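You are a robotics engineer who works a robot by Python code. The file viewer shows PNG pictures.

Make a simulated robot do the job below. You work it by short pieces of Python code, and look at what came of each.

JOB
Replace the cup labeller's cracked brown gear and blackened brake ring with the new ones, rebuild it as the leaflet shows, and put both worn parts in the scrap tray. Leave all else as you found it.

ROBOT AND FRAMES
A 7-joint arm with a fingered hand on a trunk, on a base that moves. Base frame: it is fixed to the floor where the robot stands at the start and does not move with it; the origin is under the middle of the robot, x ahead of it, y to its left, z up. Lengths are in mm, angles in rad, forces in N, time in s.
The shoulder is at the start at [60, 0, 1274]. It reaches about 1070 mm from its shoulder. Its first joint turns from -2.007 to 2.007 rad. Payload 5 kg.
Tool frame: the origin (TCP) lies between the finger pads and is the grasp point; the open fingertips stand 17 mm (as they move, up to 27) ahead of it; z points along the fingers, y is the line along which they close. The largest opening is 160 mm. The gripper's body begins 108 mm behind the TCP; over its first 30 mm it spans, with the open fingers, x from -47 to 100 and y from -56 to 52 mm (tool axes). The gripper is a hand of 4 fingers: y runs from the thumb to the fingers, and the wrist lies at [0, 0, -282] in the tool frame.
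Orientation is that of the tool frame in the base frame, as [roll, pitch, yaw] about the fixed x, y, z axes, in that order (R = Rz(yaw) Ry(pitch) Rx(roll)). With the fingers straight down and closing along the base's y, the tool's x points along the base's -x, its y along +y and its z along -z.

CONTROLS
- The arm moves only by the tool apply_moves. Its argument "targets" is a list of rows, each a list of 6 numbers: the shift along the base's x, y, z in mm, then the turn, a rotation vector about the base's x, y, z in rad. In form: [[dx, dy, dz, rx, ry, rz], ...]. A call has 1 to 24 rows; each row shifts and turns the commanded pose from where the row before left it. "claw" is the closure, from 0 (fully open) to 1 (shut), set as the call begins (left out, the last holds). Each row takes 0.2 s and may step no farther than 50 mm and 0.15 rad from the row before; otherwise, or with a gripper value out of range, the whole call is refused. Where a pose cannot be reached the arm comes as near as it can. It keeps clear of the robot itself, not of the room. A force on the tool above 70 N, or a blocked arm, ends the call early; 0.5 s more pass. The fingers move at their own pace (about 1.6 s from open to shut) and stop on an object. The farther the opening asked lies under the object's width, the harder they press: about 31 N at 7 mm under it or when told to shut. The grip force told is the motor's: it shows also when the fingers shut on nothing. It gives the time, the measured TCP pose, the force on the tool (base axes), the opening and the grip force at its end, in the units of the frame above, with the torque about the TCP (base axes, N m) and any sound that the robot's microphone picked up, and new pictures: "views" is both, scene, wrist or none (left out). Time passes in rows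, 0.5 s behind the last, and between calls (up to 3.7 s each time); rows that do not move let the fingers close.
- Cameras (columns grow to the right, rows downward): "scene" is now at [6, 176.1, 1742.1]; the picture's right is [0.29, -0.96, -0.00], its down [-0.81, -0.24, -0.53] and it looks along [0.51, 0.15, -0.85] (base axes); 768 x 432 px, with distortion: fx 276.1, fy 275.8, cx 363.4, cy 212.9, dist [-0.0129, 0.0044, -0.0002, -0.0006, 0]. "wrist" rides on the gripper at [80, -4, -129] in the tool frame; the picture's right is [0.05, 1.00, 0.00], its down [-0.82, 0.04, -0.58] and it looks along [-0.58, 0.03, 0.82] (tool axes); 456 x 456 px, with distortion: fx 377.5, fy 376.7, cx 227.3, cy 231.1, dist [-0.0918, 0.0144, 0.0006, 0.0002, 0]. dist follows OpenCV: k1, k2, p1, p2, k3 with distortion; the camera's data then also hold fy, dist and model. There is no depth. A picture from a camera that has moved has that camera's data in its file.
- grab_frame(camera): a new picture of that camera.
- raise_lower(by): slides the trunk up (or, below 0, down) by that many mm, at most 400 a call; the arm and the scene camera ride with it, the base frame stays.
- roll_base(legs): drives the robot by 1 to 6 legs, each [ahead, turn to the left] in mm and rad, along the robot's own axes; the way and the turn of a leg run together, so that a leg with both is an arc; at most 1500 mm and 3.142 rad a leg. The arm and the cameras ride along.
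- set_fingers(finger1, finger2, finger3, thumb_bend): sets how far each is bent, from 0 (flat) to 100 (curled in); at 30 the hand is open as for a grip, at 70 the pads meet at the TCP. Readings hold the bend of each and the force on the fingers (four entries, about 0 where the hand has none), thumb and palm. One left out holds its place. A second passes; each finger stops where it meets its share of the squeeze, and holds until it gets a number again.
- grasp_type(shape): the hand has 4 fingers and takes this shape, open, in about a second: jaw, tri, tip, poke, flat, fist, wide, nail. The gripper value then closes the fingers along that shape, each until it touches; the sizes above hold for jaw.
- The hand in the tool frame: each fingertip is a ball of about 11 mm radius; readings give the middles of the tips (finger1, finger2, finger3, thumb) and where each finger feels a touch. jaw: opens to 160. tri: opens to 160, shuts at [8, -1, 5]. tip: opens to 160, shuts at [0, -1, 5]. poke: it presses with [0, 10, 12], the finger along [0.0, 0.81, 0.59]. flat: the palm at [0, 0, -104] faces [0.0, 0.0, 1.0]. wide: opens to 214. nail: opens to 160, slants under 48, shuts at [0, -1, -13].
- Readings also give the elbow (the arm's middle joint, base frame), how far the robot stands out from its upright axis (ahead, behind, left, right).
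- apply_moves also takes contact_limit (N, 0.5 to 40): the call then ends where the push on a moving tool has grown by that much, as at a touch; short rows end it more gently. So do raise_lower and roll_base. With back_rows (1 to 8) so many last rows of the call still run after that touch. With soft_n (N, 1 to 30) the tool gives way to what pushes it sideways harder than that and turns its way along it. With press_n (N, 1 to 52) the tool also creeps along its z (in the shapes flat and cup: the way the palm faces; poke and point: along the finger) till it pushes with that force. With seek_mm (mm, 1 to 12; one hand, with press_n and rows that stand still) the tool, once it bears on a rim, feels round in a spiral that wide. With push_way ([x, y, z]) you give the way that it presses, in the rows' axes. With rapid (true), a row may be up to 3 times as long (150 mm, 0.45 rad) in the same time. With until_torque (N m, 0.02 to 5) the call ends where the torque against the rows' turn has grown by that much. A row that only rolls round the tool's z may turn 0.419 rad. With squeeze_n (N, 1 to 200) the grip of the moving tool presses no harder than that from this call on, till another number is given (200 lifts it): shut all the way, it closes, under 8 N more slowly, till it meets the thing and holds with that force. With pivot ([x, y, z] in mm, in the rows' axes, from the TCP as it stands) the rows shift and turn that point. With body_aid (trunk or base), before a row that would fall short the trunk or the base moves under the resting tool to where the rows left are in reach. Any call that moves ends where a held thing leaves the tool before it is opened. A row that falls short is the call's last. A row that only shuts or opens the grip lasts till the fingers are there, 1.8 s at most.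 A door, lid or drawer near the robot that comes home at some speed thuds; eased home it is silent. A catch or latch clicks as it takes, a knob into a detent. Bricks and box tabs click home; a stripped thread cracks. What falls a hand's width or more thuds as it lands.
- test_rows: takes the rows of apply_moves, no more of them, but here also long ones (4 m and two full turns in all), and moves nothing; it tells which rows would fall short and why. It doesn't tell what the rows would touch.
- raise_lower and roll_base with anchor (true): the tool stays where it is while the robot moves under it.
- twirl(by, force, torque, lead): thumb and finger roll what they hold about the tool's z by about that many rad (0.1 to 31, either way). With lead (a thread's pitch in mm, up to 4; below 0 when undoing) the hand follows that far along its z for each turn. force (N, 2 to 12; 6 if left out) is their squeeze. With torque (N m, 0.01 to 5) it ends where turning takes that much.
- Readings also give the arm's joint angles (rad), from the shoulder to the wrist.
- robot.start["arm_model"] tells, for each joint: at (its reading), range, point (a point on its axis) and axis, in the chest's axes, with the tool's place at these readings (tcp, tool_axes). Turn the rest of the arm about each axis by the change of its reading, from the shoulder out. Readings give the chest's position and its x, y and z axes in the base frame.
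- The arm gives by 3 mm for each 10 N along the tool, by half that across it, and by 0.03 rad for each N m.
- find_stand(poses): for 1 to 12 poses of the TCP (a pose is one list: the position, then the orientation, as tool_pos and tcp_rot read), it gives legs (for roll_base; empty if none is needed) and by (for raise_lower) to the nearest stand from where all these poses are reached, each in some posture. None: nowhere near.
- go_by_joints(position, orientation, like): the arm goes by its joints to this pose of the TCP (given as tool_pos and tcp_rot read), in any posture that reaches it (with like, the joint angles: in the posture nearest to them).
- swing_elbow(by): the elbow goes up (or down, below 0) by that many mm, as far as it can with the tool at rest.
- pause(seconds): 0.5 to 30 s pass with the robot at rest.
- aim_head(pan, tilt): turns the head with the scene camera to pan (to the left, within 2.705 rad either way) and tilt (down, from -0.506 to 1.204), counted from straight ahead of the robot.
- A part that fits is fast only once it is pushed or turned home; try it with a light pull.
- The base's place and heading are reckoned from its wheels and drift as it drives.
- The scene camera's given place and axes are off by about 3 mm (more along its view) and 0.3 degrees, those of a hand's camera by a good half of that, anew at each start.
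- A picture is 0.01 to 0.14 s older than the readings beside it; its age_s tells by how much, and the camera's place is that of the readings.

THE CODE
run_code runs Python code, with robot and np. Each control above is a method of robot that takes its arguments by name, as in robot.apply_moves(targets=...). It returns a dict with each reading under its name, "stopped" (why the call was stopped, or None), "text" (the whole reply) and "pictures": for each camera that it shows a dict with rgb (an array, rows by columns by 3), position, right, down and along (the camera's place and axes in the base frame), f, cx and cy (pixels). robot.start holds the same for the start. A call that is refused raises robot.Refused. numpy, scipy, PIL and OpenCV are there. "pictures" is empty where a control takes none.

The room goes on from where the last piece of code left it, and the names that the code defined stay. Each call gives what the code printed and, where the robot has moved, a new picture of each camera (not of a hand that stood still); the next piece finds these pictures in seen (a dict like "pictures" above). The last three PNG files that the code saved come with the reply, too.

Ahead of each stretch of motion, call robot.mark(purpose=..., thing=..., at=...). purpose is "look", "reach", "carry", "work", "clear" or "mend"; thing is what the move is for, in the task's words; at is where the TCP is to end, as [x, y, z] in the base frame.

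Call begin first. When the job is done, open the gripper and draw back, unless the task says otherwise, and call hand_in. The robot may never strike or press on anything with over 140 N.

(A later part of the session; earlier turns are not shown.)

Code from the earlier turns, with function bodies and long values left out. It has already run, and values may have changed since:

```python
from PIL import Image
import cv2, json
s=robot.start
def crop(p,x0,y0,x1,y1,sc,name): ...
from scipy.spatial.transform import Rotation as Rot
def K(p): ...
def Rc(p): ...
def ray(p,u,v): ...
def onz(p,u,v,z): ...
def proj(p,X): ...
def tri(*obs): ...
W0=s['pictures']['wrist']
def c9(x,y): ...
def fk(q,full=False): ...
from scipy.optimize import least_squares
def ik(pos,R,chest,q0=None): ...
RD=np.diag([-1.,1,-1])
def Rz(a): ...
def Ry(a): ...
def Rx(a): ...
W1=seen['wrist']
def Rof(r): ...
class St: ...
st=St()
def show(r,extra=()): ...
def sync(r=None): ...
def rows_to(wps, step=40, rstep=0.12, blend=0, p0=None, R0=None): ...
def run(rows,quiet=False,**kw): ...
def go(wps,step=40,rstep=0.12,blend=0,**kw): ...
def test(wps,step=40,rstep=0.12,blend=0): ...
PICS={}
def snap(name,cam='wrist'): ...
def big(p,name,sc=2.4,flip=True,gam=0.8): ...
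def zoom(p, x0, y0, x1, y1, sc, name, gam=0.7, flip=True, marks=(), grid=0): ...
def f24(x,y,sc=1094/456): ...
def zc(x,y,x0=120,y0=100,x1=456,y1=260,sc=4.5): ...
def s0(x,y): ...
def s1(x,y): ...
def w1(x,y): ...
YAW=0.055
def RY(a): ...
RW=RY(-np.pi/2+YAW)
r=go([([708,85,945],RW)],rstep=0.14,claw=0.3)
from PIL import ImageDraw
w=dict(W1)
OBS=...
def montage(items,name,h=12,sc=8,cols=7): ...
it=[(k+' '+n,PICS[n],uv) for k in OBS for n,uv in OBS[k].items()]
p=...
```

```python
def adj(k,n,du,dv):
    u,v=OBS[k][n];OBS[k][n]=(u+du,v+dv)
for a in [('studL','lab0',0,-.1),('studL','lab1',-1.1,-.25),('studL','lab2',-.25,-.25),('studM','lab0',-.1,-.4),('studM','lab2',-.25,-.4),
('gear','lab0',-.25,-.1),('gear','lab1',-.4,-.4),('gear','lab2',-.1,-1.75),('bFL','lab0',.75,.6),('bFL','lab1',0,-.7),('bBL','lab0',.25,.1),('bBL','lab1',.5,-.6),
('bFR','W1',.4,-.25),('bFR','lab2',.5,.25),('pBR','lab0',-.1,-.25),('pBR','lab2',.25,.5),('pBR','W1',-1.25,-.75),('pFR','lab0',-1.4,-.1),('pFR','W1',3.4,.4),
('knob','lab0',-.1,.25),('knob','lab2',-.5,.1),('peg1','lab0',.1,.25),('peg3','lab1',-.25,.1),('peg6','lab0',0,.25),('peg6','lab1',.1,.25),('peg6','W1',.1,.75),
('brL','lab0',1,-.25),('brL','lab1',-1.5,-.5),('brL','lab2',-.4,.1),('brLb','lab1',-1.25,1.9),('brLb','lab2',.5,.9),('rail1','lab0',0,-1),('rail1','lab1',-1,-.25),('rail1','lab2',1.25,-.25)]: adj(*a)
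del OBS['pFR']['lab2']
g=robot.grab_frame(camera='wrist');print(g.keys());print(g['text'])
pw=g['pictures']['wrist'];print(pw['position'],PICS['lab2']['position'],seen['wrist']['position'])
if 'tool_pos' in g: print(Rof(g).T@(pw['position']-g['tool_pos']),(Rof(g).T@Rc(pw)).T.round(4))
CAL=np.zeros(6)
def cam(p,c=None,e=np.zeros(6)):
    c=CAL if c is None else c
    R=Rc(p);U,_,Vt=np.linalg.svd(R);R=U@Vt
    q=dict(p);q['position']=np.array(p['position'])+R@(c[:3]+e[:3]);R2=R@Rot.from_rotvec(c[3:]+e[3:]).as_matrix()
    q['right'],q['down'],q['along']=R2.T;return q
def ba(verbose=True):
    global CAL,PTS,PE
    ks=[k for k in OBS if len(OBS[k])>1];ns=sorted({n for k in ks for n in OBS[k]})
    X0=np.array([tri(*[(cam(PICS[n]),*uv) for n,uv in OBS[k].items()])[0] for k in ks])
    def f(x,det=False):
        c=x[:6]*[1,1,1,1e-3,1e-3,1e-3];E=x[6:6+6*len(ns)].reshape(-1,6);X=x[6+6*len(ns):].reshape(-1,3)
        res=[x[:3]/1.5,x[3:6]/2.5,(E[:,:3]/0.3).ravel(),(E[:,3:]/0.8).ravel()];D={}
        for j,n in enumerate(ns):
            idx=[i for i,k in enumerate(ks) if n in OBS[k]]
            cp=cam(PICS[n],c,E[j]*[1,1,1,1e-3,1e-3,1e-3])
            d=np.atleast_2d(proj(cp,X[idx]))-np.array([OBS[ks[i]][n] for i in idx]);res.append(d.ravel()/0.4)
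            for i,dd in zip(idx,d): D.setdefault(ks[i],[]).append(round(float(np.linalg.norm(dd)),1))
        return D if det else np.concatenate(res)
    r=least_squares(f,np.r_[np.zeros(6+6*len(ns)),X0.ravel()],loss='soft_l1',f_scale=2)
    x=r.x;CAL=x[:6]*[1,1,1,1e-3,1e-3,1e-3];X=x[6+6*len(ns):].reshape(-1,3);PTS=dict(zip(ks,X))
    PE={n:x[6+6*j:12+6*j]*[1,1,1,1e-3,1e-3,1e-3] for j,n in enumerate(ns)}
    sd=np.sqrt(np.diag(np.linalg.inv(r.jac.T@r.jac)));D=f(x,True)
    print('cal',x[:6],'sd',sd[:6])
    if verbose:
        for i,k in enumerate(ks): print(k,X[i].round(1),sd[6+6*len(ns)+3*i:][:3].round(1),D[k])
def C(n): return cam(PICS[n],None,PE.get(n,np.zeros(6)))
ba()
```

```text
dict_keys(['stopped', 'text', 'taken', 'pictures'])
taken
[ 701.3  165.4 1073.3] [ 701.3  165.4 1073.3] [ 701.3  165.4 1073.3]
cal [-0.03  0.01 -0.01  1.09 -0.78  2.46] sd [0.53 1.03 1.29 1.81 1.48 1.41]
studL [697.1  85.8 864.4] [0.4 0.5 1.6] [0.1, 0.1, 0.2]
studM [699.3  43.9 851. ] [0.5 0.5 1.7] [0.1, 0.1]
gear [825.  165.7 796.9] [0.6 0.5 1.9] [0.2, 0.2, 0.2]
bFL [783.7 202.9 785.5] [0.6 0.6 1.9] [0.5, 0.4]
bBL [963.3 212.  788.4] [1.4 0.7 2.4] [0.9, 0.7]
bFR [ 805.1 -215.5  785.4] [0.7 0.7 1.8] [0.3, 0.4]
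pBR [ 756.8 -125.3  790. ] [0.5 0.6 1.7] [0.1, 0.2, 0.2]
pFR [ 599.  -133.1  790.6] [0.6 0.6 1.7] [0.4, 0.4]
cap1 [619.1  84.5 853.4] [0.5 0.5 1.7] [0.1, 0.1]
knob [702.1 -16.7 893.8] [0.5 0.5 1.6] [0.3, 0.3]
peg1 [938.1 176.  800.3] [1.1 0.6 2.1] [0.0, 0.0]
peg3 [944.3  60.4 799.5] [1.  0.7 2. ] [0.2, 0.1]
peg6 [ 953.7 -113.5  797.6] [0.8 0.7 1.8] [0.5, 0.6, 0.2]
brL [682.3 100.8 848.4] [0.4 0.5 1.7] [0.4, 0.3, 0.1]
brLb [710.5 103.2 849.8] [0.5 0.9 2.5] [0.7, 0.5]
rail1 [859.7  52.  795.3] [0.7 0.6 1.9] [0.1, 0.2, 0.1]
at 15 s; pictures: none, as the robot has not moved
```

```python
def circ(c,r,n=40):
    t=np.linspace(0,2*np.pi,n,endpoint=False);return np.c_[c[0]+r*np.cos(t),c[1]+r*np.sin(t),np.full(n,c[2])]
def sph(p,c,r,n=40):
    d=np.array(c)-p['position'];D=np.linalg.norm(d);d/=D;a=np.cross(d,[0.3,0.5,1]);a/=np.linalg.norm(a);b=np.cross(d,a)
    t=np.linspace(0,2*np.pi,n,endpoint=False);rr=r*np.sqrt(1-(r/D)**2)
    return proj(p,np.array(c)-d*r*r/D+rr*(np.outer(np.cos(t),a)+np.outer(np.sin(t),b)))
# nominal mounting, from pictures that come with a move's own readings
print(s['tool_pos'],Rof(s).T@(W0['position']-s['tool_pos']),(Rof(s).T@Rc(W0)).T.round(4).tolist())
CP=Rof(s).T@(W0['position']-s['tool_pos']);CR=Rof(s).T@Rc(W0);U,_,Vt=np.linalg.svd(CR);CR=U@Vt
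def toolpose(p):
    R=Rc(p)@CR.T;return np.array(p['position'])-R@CP,R
def tips(n,ft):
    tp,tR=toolpose(PICS[n]);return [sph(cam(PICS[n]),tp+tR@np.array(f),11) for f in ft]
u=PTS['studL']-PTS['studM'];print(np.arctan2(-u[0],u[1]),np.linalg.norm(u[:2]))
print('studR',onz(C('lab0'),*zc(1358,216),PTS['studL'][2]))
print('crank',tri((C('lab0'),*zc(1108,188)),(C('lab2'),*f24(606,473))))
print('nutL',tri((C('lab0'),*zc(602,226)),(C('lab2'),*f24(599,776))))
print('studS',onz(C('lab2'),*f24(671,1091),866),onz(C('lab2'),*f24(671,1091),872))
cr=[701.7,1.2,870.5]
for n,nm in(('lab2','a.png'),('lab0','b.png')):
    c=C(n);m=[proj(c,circ(cr,22)),proj(c,circ([697.1,85.8,861],14)),proj(c,circ([704.2,-42,861],14))]
    if n=='lab2':
        m+=tips(n,[[0.6,66.2,5.8],[-0.4,-69.2,4.4]]);zoom(c,20,90,430,320,3.6,nm,marks=m,flip=False,grid=20)
    else: zoom(c,120,160,360,260,6,nm,marks=m,flip=False,grid=20)
```

```text
[424.9, -298.4, 1007.7] [  80.35   -5.53 -127.66] [[0.052, 0.9987, -0.0015], [-0.8159, 0.0417, -0.5768], [-0.5759, 0.0311, 0.8168]]
0.05150586008925999 41.96341540422374
studR [703.43 -40.63 864.44]
crank (array([701.3,   1.4, 873.1]), [0.1, 0.1])
nutL (array([697.2,  86.2, 861. ]), [0.3, 0.3])
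studS [677.92 153.46 866.  ] [678.6 153.8 872. ]
at 15 s; pictures: a.png, b.png
```

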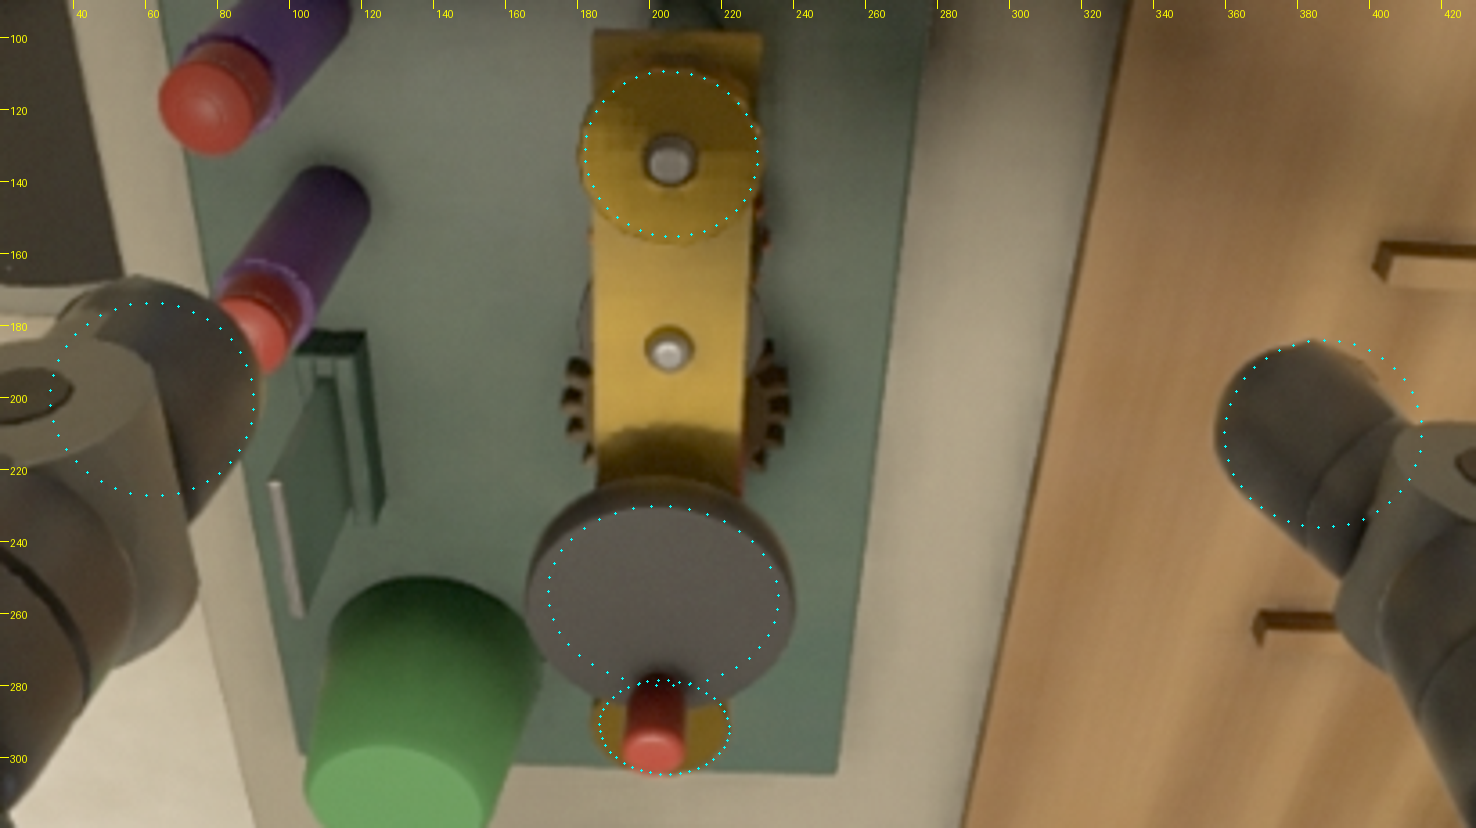

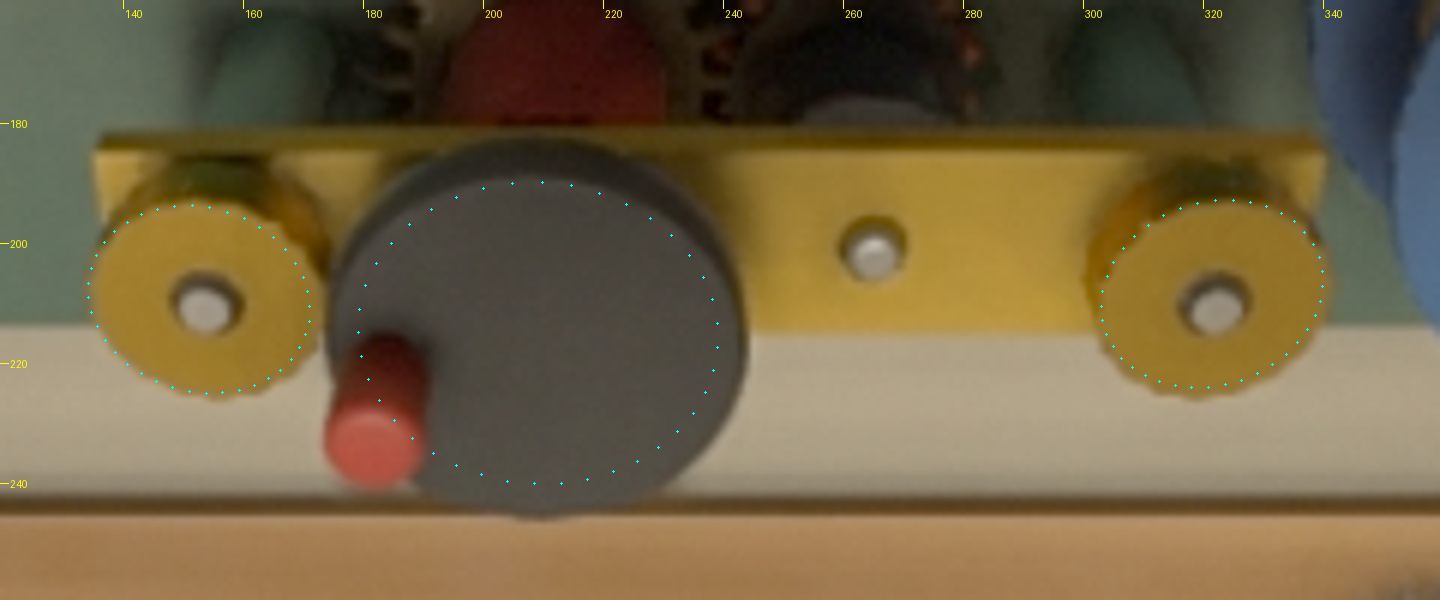

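```python
st.p=st.p+np.array([0.7,0.3,0.2])
YAW=0.0515;RW=RY(-np.pi/2+YAW)
GO=np.array([0,-1.4,5.1])
def tcp_for(c,R=None): return np.array(c,float)-(RW if R is None else R)@GO
def cl(g): return float(np.clip(1-(g+0.7)/160,0,1))
def keep(name,r):
    p=dict(r['pictures']['wrist']);p['tp']=np.array(r['tool_pos']);p['tR']=Rof(r);p['ft']=r['fingertips'];PICS[name]=p;return p
T=tcp_for([701.3,1.4,869])
robot.mark(purpose="reach",thing="crank",at=T.tolist())
r=go([(T+[0,0,45],RW),(T,RW)],step=20,blend=25,claw=cl(66),views='wrist')
p=keep('cr0',r);print(r['fingertips'],st.p,p['tR'].T@(p['position']-p['tp']),(p['tR'].T@Rc(p)).T.round(4).tolist())
c=cam(p)
zoom(c,40,100,416,330,3.6,'a.png',marks=[proj(c,circ([701.3,1.4,873.1],25))],flip=False,grid=20)
```

```text
t 16.8 pos [703.8, 1.6, 873.0] rot [-3.14, -0.002, 1.623] F [0.4, -0.6, 0.2] M [0.01, 0.0, 0.04] gap 66.8 gf 0.0 stop None
   q [-0.126, 0.737, -0.133, 2.229, 0.41, 0.234, -0.545] ff [0.0, 0.1, 0.0, 0.0, 0.0, 0.0]
   | joints allow a turn about the tool's z of: [4.538, -3.84]
[[30.4, 124.9, -15.2], [-0.2, 42.8, 5.9], [-29.8, 123.9, -14.9], [-0.4, -47.0, 4.7]] [702.7    1.47 874.1 ] [  80.     -4.75 -129.43] [[0.0531, 0.9986, -0.0008], [-0.8153, 0.0428, -0.5775], [-0.5766, 0.0313, 0.8164]]
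at 17 s; pictures: scene, wrist, a.png
```

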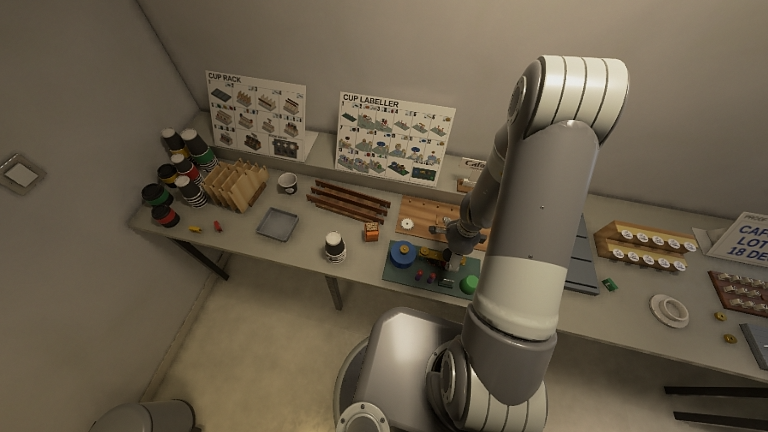

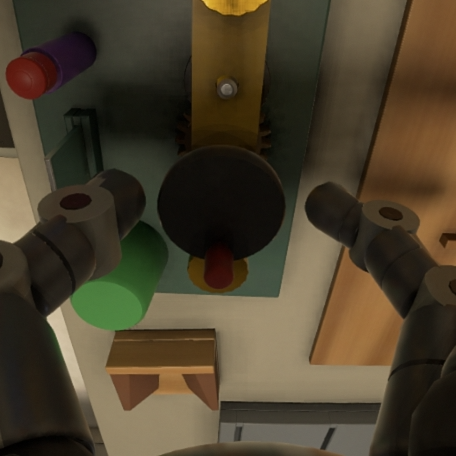

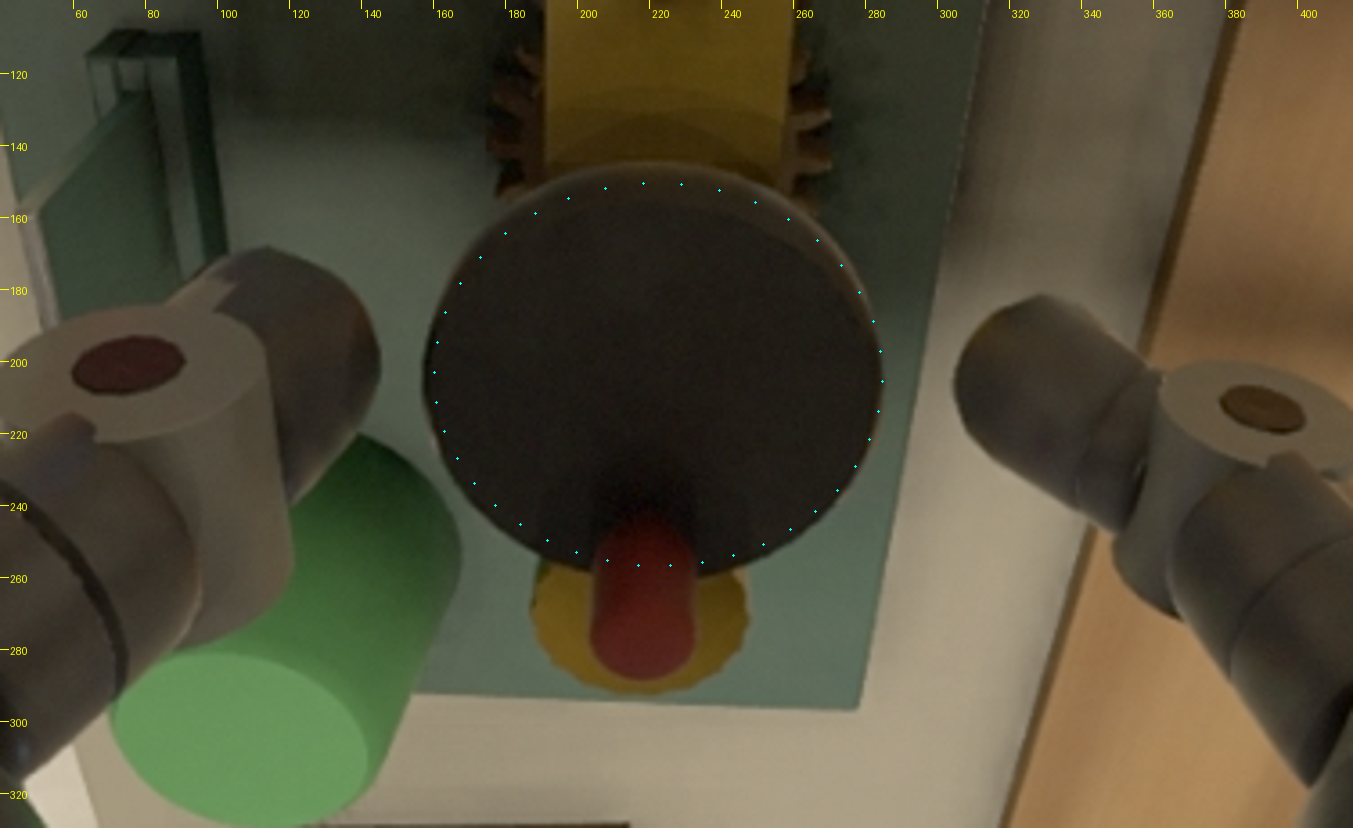

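```python
CP=np.array([80,-4,-129.]);CR=np.mean([p['tR'].T@Rc(p) for p in PICS.values()],0);U,_,Vt=np.linalg.svd(CR);CR=U@Vt
for n,p in PICS.items(): print(n,toolpose(p)[0],p['tp'])
robot.mark(purpose="work",thing="crank",at=[701.7,1.5,915])
r=run([[-1.0,0,0.5,0,0,0],[0]*6,[0]*6,[0]*6],claw=1,squeeze_n=20,views='wrist');print(r['fingertips']);keep('cr1',r)
r=run([[0,0,2,0,0,0]]*5,contact_limit=14,views='wrist');print(r['fingertips']);keep('cr2',r)
```

```text
lab0 [630.45  10.84 974.41] [630.5  10.2 976. ]
lf0 [ 935.26  215.83 1054.69] [ 933.8  215.7 1056.1]
lf1 [ 966.02  424.94 1038.08] [ 965.9  425.3 1039.9]
lab1 [791.51 190.18 984.13] [791.  190.3 985.5]
lab2 [709.28  85.84 944.21] [709.1  85.4 944.5]
W1 [ 670.58 -298.73 1006.51] [ 670.2 -299.  1006.7]
cr0 [703.11   1.4  873.54] [703.8   1.6 873. ]
t 18.1 pos [703.3, 1.3, 874.5] rot [3.142, -0.002, 1.623] F [-0.8, -0.1, 0.5] M [0.0, -0.01, 0.0] gap 47.6 gf 20.0 stop None
   q [-0.124, 0.733, -0.131, 2.234, 0.412, 0.23, -0.546] ff [0.1, 7.4, 0.0, 0.0, 7.8, 0.1]
   | mean force: [-0.21, 0.07, -0.1]
   | touch: [-, [-1.7, 25.1, 7.1], -, [-0.2, -26.1, 5.2]]
   | joints allow a turn about the tool's z of: [4.538, -3.84]
[[30.1, 122.8, -12.6], [0.0, 32.5, 6.6], [-29.7, 121.8, -12.1], [1.0, -36.6, 4.2]]
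t 19.5 pos [702.2, 0.3, 884.4] rot [3.139, -0.001, 1.622] F [-0.4, -0.4, -0.3] M [-0.02, 0.0, 0.0] gap 46.9 gf 20.1 stop None
   q [-0.136, 0.709, -0.145, 2.243, 0.4, 0.251, -0.543] ff [0.1, 18.0, 0.1, 0.0, 18.3, 0.1]
   | touch: [-, [-0.9, 24.6, 6.6], -, [-1.0, -25.1, 5.2]]
   | joints allow a turn about the tool's z of: [4.538, -3.84]
   | heard: pop
[[29.4, 94.9, 4.7], [0.0, 32.5, 6.6], [-29.4, 94.6, 5.1], [0.7, -36.2, 3.8]]
at 19 s; pictures: scene, wrist
```

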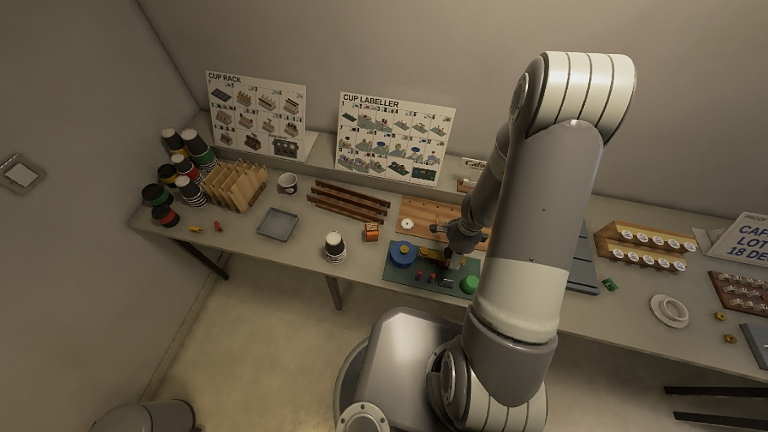

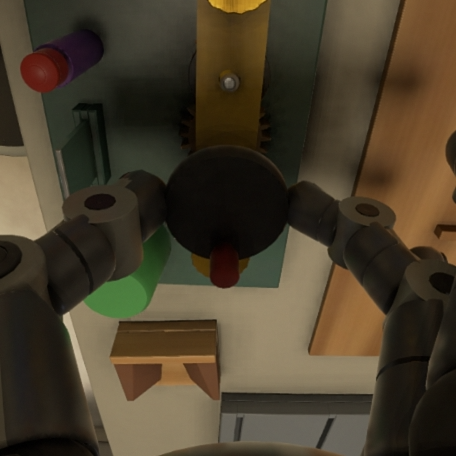

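```python
robot.mark(purpose="carry",thing="crank",at=[702,1,920])
r=go([(st.p+[0,0,35],RW)],step=12,views='wrist');print(r['fingertips'],r['bend']);p=keep('cr3',r)
big(p,'a.png',flip=False,gam=.65)
```

```text
t 20.6 pos [704.0, 0.4, 918.0] rot [3.139, -0.001, 1.622] F [-0.9, 1.2, -0.5] M [-0.01, 0.03, -0.01] gap 46.9 gf 19.6 stop None
   q [-0.211, 0.62, -0.229, 2.267, 0.387, 0.344, -0.571] ff [0.1, 17.9, 0.0, 0.0, 18.1, 0.0]
   | touch: [-, [-0.9, 25.5, 5.9], -, [-0.8, -25.8, 5.7]]
   | joints allow a turn about the tool's z of: [4.538, -3.665]
[[29.4, 94.9, 4.7], [0.0, 32.5, 6.6], [-29.4, 94.6, 5.1], [0.7, -36.2, 3.8]] [27.0, 59.0, 27.0, 58.0]
at 21 s; pictures: scene, wrist, a.png
```

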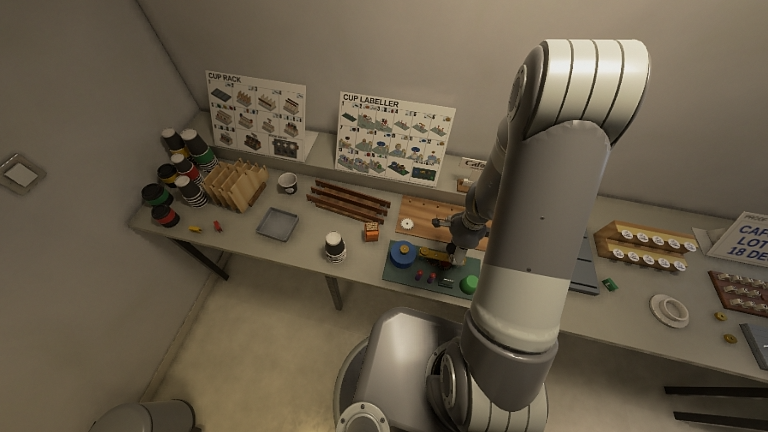

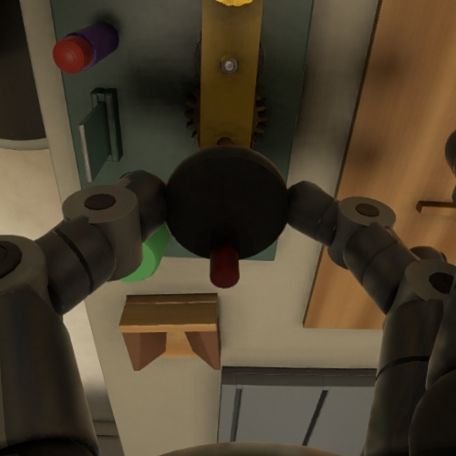

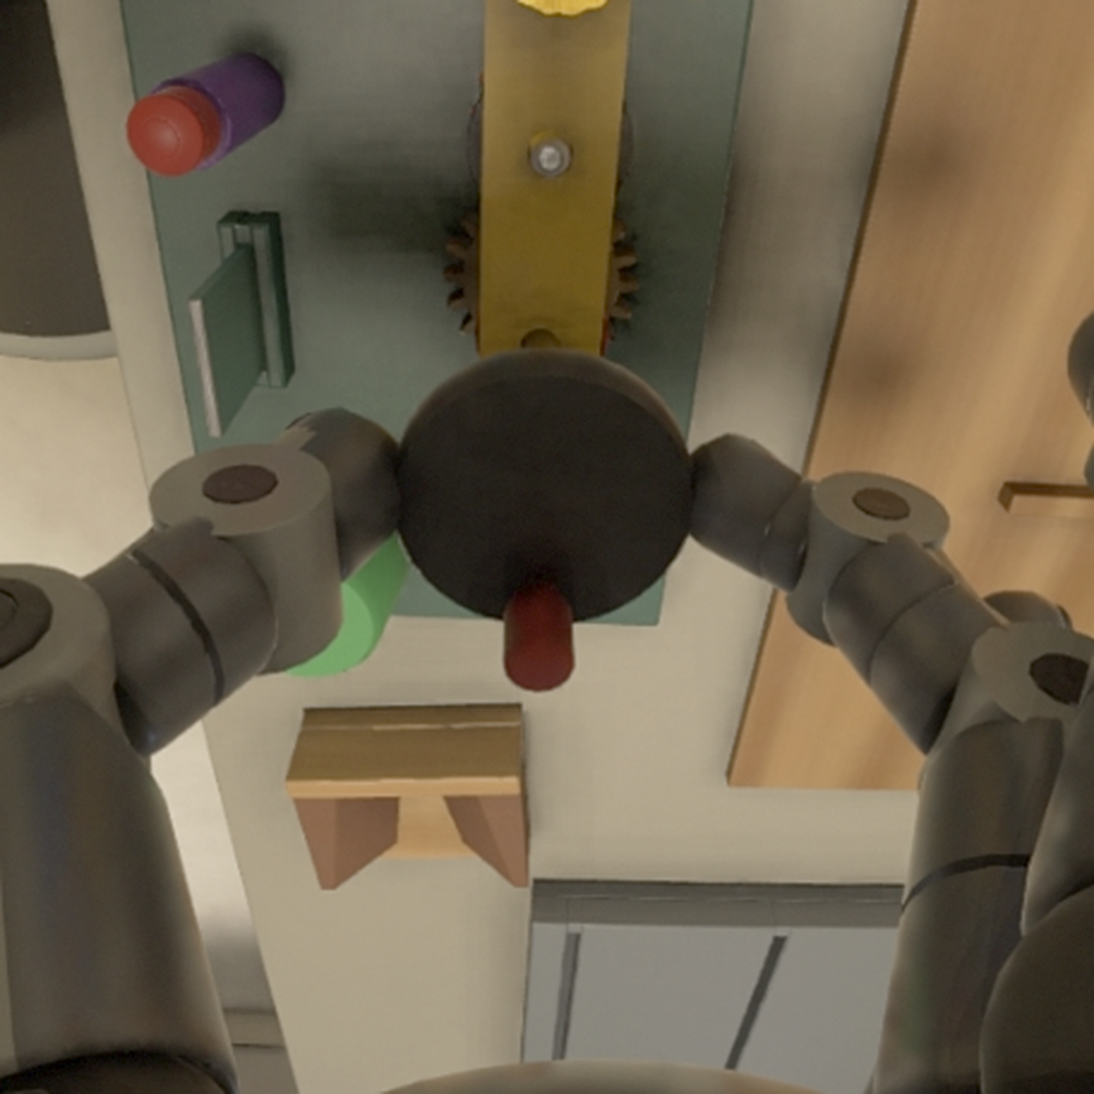

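```python
PARK={}
def info(r):
    print('   tips',r['fingertips'],'cmd',st.p.round(1))
    if r['pictures'].get('wrist'): print('   campose',toolpose(r['pictures']['wrist'])[0].round(1))
T=np.array([833,-170,819.])
robot.mark(purpose="carry",thing="crank",at=[833,-170,811])
r=go([([760,-70,920],RW),([833,-170,890],RW),(T,RW)],step=28,blend=45,views='wrist');info(r);keep('cr4',r)
r=run([[0,0,-1.5,0,0,0]]*10,contact_limit=2.5,views='wrist');info(r);p=keep('cr5',r)
big(p,'a.png',flip=False,gam=.65)
```

```text
t 23.2 pos [834.2, -168.8, 817.1] rot [-3.141, -0.004, 1.624] F [0.9, 0.3, -0.1] M [0.02, 0.01, -0.01] gap 46.9 gf 20.1 stop None
   q [0.159, 1.044, -0.199, 1.674, 0.257, 0.541, -0.806] ff [0.0, 17.5, 0.1, 0.1, 17.8, 0.0]
   | touch: [-, [-1.5, 25.2, 5.4], -, [-0.9, -26.2, 5.4]]
   | joints allow a turn about the tool's z of: [4.712, -3.142]
   tips [[29.4, 94.9, 4.7], [0.0, 32.5, 6.6], [-29.4, 94.6, 5.1], [0.7, -36.2, 3.8]] cmd [ 833. -170.  819.]
   campose [ 834.7 -168.3  818.5]
t 25.0 pos [834.1, -170.9, 811.3] rot [3.141, -0.002, 1.624] F [0.0, -0.4, 0.1] M [0.0, -0.01, 0.0] gap 46.9 gf 19.7 stop stopped in row 6: the force on the tool changed by as much as was asked; the commanded pose now lies on the row's line, as far along as the tool got
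   q [0.164, 1.056, -0.194, 1.669, 0.26, 0.529, -0.805] ff [0.1, 17.8, 0.0, 0.1, 18.0, 0.0]
   | touch: [-, [-1.6, 25.0, 6.7], -, [-1.6, -25.7, 5.3]]
   | joints allow a turn about the tool's z of: [4.538, -3.142]
   | stopped in row 6: the force on the tool changed by as much as was asked; the commanded pose now lies on the row's line, as far along as the tool got
   tips [[29.4, 94.9, 4.7], [0.0, 32.5, 6.6], [-29.4, 94.6, 5.1], [0.7, -36.2, 3.8]] cmd [ 834.1 -170.9  811.3]
   campose [ 833.1 -171.7  811.8]
at 25 s; pictures: scene, wrist, a.png
```

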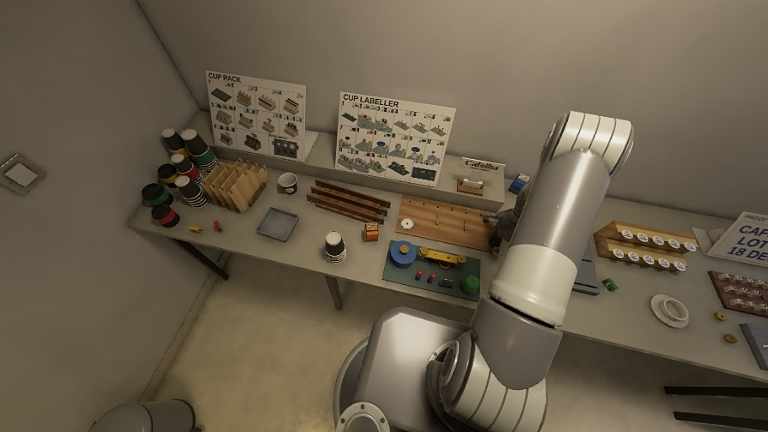

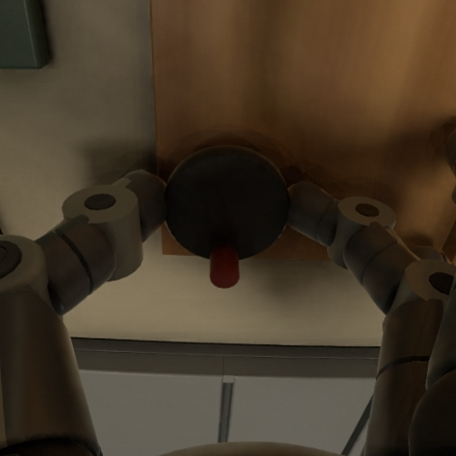

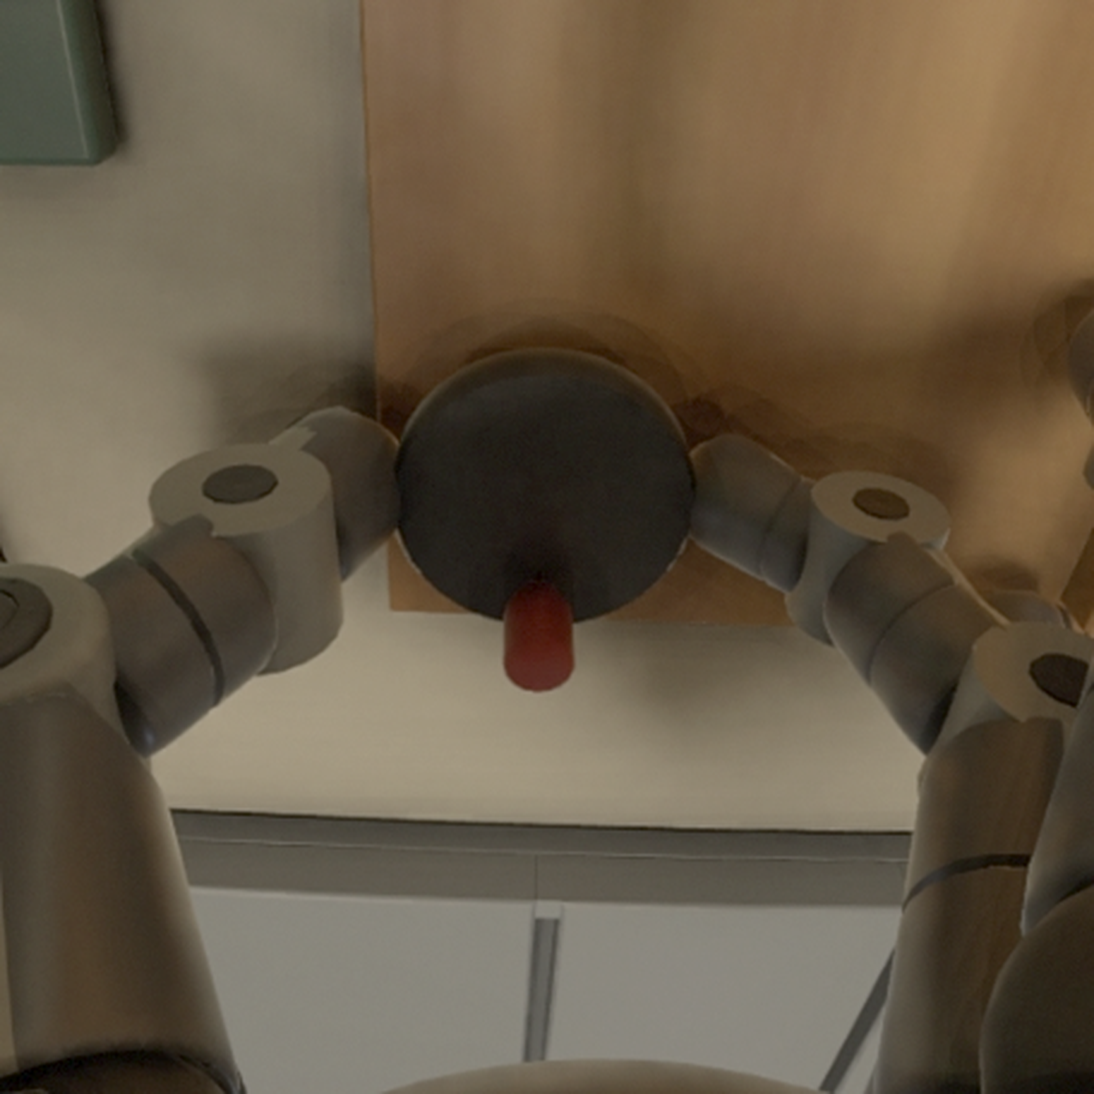

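```python
LOG=[]
def run(rows,quiet=False,**kw):
    for i in range(0,len(rows),24):
        k=dict(kw)
        if i+24<len(rows): k.pop('views',None)
        ch=rows[i:i+24]
        r=robot.apply_moves(targets=ch,**k); st.r=r
        ps=[st.p];Rs=[st.R]
        for w in ch:
            ps.append(ps[-1]+np.array(w[:3])); Rs.append(Rot.from_rotvec(w[3:]).as_matrix()@Rs[-1])
        m=np.array(r['tool_pos'],float)
        if r['pictures'].get('wrist'): m=(m+toolpose(r['pictures']['wrist'])[0])/2
        st.m=m
        if 'seek_mm' in kw or 'soft_n' in kw: st.p=m;st.R=Rs[-1]
        elif 'press_n' in kw: st.p=np.r_[ps[-1][:2],m[2]];st.R=Rs[-1]
        elif r['stopped']:
            import re
            mm=re.search(r'row (\d+)',r['stopped']);j=int(mm.group(1)) if mm else len(ch)
            j=min(max(j,1),len(ch));a,b=ps[0],ps[j];d=ps[j]-ps[j-1]
            if np.linalg.norm(d)>1e-6:
                d=d/np.linalg.norm(d);st.p=b+d*((m-b)@d)
            else: st.p=b
            st.R=Rs[j]
        else: st.p=ps[-1];st.R=Rs[-1]
        LOG.append((st.p.copy(),np.array(r['tool_pos']),m,r['force']))
        if r['stopped']: break
    if not quiet: show(r);info(r)
    return r
Z=[0]*6
st.p=np.array([833+1.1,-170,811.4]);st.R=RW
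PARK['crank']=np.array([833.9,-170.6,811.4])
print(cam(PICS['cr5'])['position'])
robot.mark(purpose="clear",thing="crank",at=[834,-170,860])
r=run([Z,Z],claw=cl(66),quiet=True)
nR=np.array([703.4,-40.6,856.5]);T=tcp_for(nR)
r=go([(st.p+[0,0,55],RW)],step=25,quiet=True,views='wrist');keep('cr6',r)
robot.mark(purpose="reach",thing="right nut",at=T.tolist())
r=go([([800,-140,900],RW),(T+[0,0,45],RW),(T+[0,0,22],RW)],step=30,blend=25,claw=cl(44),views='wrist');p=keep('nR0',r)
c=cam(p)
zoom(c,130,60,330,260,6,'a.png',marks=[proj(c,circ([703.4,-40.6,861],15)),proj(c,[703.4,-40.6,864.4]),proj(c,[701.4,1.6,865])],flip=False,grid=20,gam=.6)
big(PICS['cr6'],'b.png',flip=False,gam=.6,sc=2)
```

```text
[825.37 -92.1  940.91]
t 29.6 pos [703.9, -42.2, 883.0] rot [3.141, -0.002, 1.624] F [-0.1, 0.3, 0.2] M [0.0, -0.01, 0.0] gap 43.7 gf 0.2 stop None
   q [-0.024, 0.71, -0.141, 2.232, 0.368, 0.258, -0.623] ff [0.1, 0.1, 0.1, 0.1, 0.1, 0.0]
   | joints allow a turn about the tool's z of: [4.712, -3.665]
   tips [[29.7, 125.8, -14.8], [0.4, 32.4, 7.2], [-30.6, 117.1, -7.9], [-0.4, -34.7, 3.5]] cmd [704.8 -40.5 883.6]
   campose [704.8 -41.5 884. ]
at 30 s; pictures: scene, wrist, a.png, b.png
```

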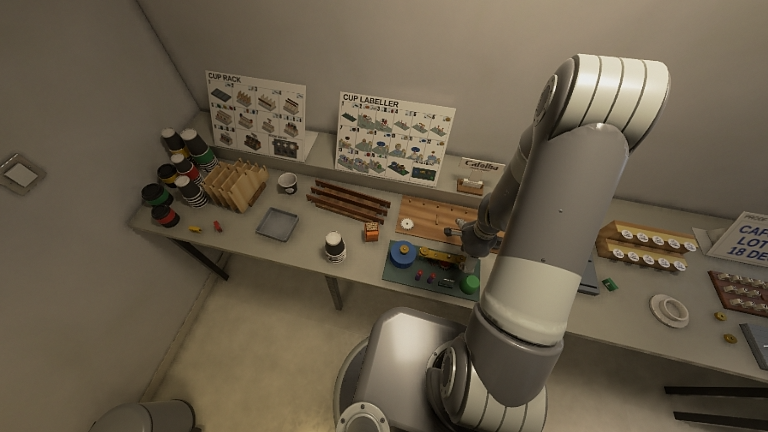

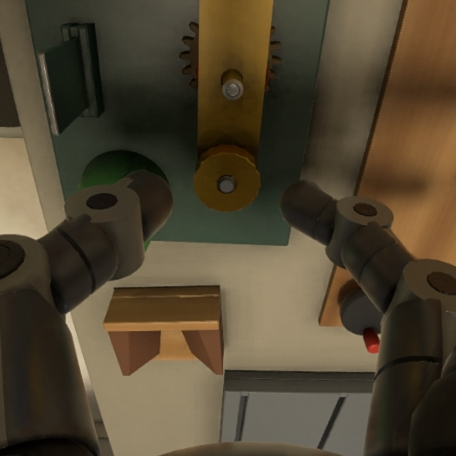

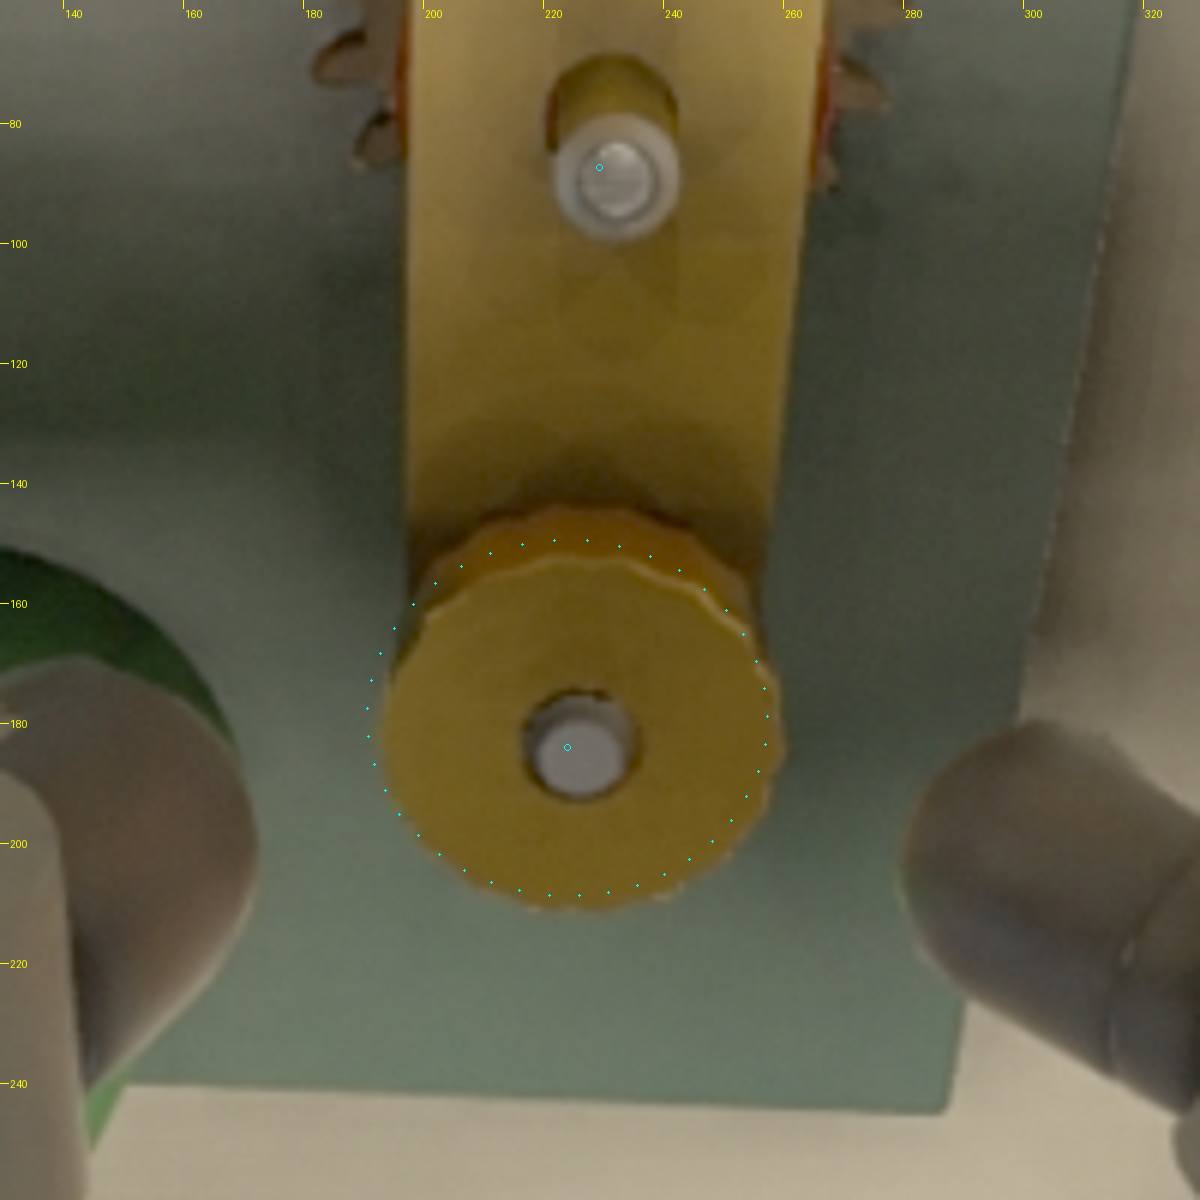

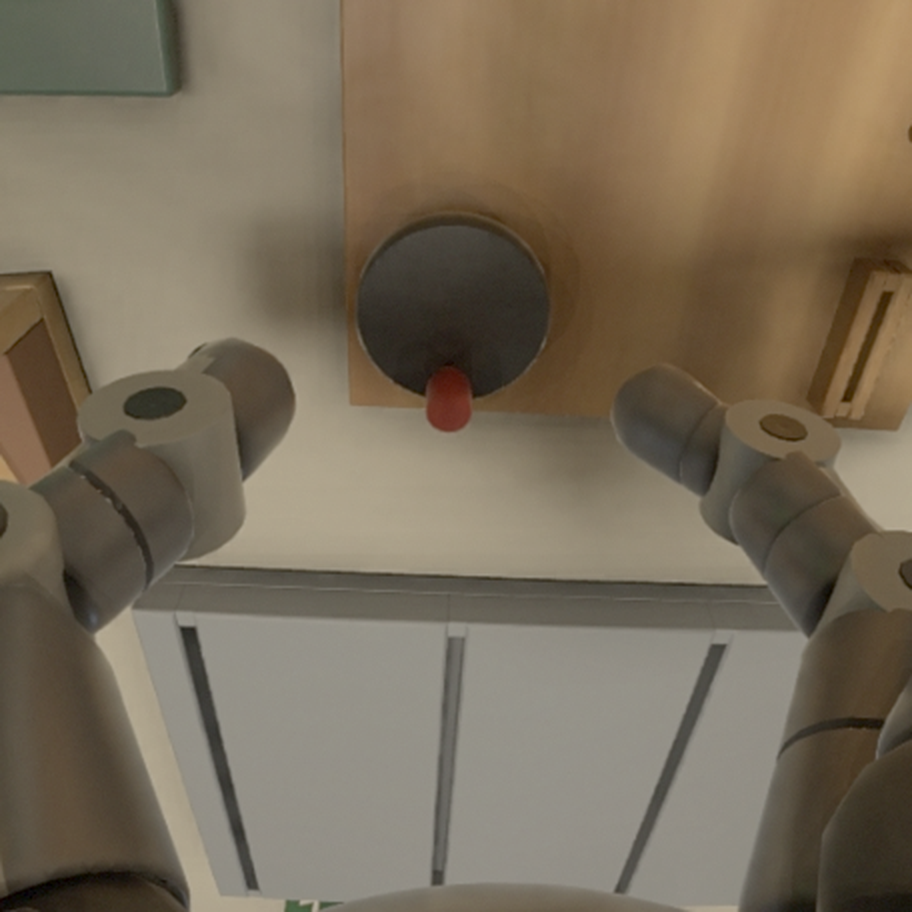

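```python
def tcam(p):
    q=dict(p);q['position']=CP.copy();q['right'],q['down'],q['along']=CR.T;return cam(q)
def rel(p,u,v,ztool): return onz(tcam(p),u,v,ztool)
def edges(p,c,r,w=4,n=90,sign=0,ang=None,ch=None):
    # sub-pixel edge points along the normals of a projected circle
    a=p['rgb'].astype(np.float32);a=cv2.GaussianBlur(a,(0,0),0.7)
    from scipy.ndimage import map_coordinates
    t=np.linspace(0,2*np.pi,n,endpoint=False) if ang is None else np.radians(ang)
    X=np.c_[c[0]+r*np.cos(t),c[1]+r*np.sin(t),np.full(len(t),c[2])];X2=np.c_[c[0]+1.05*r*np.cos(t),c[1]+1.05*r*np.sin(t),np.full(len(t),c[2])]
    U=proj(p,X);N=proj(p,X2)-U;N/=np.linalg.norm(N,axis=1)[:,None];ss=np.arange(-w,w+.01,.25);out=[]
    for u,nn in zip(U,N):
        q=u+ss[:,None]*nn
        v=np.array([map_coordinates(a[...,k],[q[:,1],q[:,0]],order=1,mode='nearest') for k in range(3)])
        g=np.gradient(np.sqrt(v+4),axis=1);g=np.linalg.norm(g,axis=0) if sign==0 else sign*g.sum(0)
        g=np.convolve(g,np.ones(5)/5,'same');j=np.argmax(g)
        if 2<j<len(ss)-3: out.append(q[j])
    return np.array(out)
def fitc(p,c,r,w=4,fixr=False,it=2,**k):
    c=np.array(c,float)
    for i in range(it):
        E=edges(p,c,r,w if i==0 else min(w,2.5),**k);X=np.array([onz(p,u,v,c[2]) for u,v in E])
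        f=lambda x:np.hypot(X[:,0]-x[0],X[:,1]-x[1])-(r if fixr else x[2])
        s_=least_squares(f,[c[0],c[1],r],loss='cauchy',f_scale=0.25);c[:2]=s_.x[:2];r=r if fixr else s_.x[2]
    return c,round(r,2),round(float(np.median(abs(s_.fun))),2),len(E)
for z in(-2,0): print(fitc(tcam(PICS['cr3']),[0,0,z],25.5,ang=np.r_[100:260:5,],w=4))
p=PICS['nR0'];zt_=st.m[2]-861
print('nut',fitc(tcam(p),[0,0,zt_],15,ang=np.r_[80:280:5]),rel(p,226,186,zt_-3.4),rel(p,232.3,89.5,zt_-4))
print('crank parked',fitc(cam(PICS['cr6']),[833.5,-170.6,811.5],25.5,ang=np.r_[170:370:5]))
```

```text
(array([-0.42, -0.47, -2.  ]), np.float64(24.54), 0.07, 31)
(array([-1.46, -0.38,  0.  ]), np.float64(25.1), 0.13, 32)
nut (array([ 0.37, -0.1 , 22.49]), np.float64(15.14), 0.15, 40) [ 0.35 -0.37 19.09] [42.63  0.01 18.49]
crank parked (array([ 832.71, -171.51,  811.5 ]), np.float64(24.81), 0.1, 37)
at 30 s; pictures: none, as the robot has not moved
```

```python
GO=np.array([0,-0.3,5.5])
r=go([(st.p+[0,0.3,-21.5],RW)],step=10,claw=cl(36),views='wrist');keep('nR1',r)
robot.mark(purpose="work",thing="right nut",at=(st.p+[0,0,2]).tolist())
r=robot.twirl(by=-6.3,force=8,lead=-1.5);st.r=r;show(r);print(r['fingertips'])
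p=snap('nR2')
zoom(cam(PICS['nR1']),130,110,330,280,5,'a.png',flip=False,grid=20,gam=.6)
zoom(cam(p),130,110,330,280,5,'b.png',flip=False,grid=20,gam=.6)
```

```text
t 30.9 pos [704.0, -40.5, 861.3] rot [3.141, -0.002, 1.624] F [0.0, -0.2, -0.1] M [-0.04, -0.04, -0.01] gap 36.2 gf 0.0 stop None
   q [0.003, 0.768, -0.108, 2.213, 0.389, 0.209, -0.62] ff [0.0, 0.1, 0.1, 0.0, 0.0, 0.1]
   | joints allow a turn about the tool's z of: [4.538, -3.84]
   tips [[30.1, 123.2, -12.9], [-0.3, 28.0, 7.0], [-30.1, 123.9, -15.4], [-0.5, -31.2, 4.6]] cmd [704.8 -40.2 862.1]
   campose [703.5 -40.2 861.7]
t 108.0 pos [703.4, -26.1, 866.9] rot [3.126, 0.058, 2.619] F [-0.4, -0.1, 0.9] M [-0.03, 0.0, 0.0] gap 56.5 gf 0.1 stop None
   q [0.068, 0.737, 0.01, 2.272, -0.265, 0.087, -0.89] ff [0.0, 0.0, 0.0, 0.0, 0.1, 0.0]
   | mean force: [-0.75, 0.52, -0.2]
   | fingers rolled: -4.154
   | strokes: 8
[[30.3, 115.8, -6.9], [0.4, 38.3, 6.0], [-29.7, 125.0, -15.2], [0.6, -40.6, 3.9]]
at 108 s; pictures: scene, wrist, a.png, b.png
```

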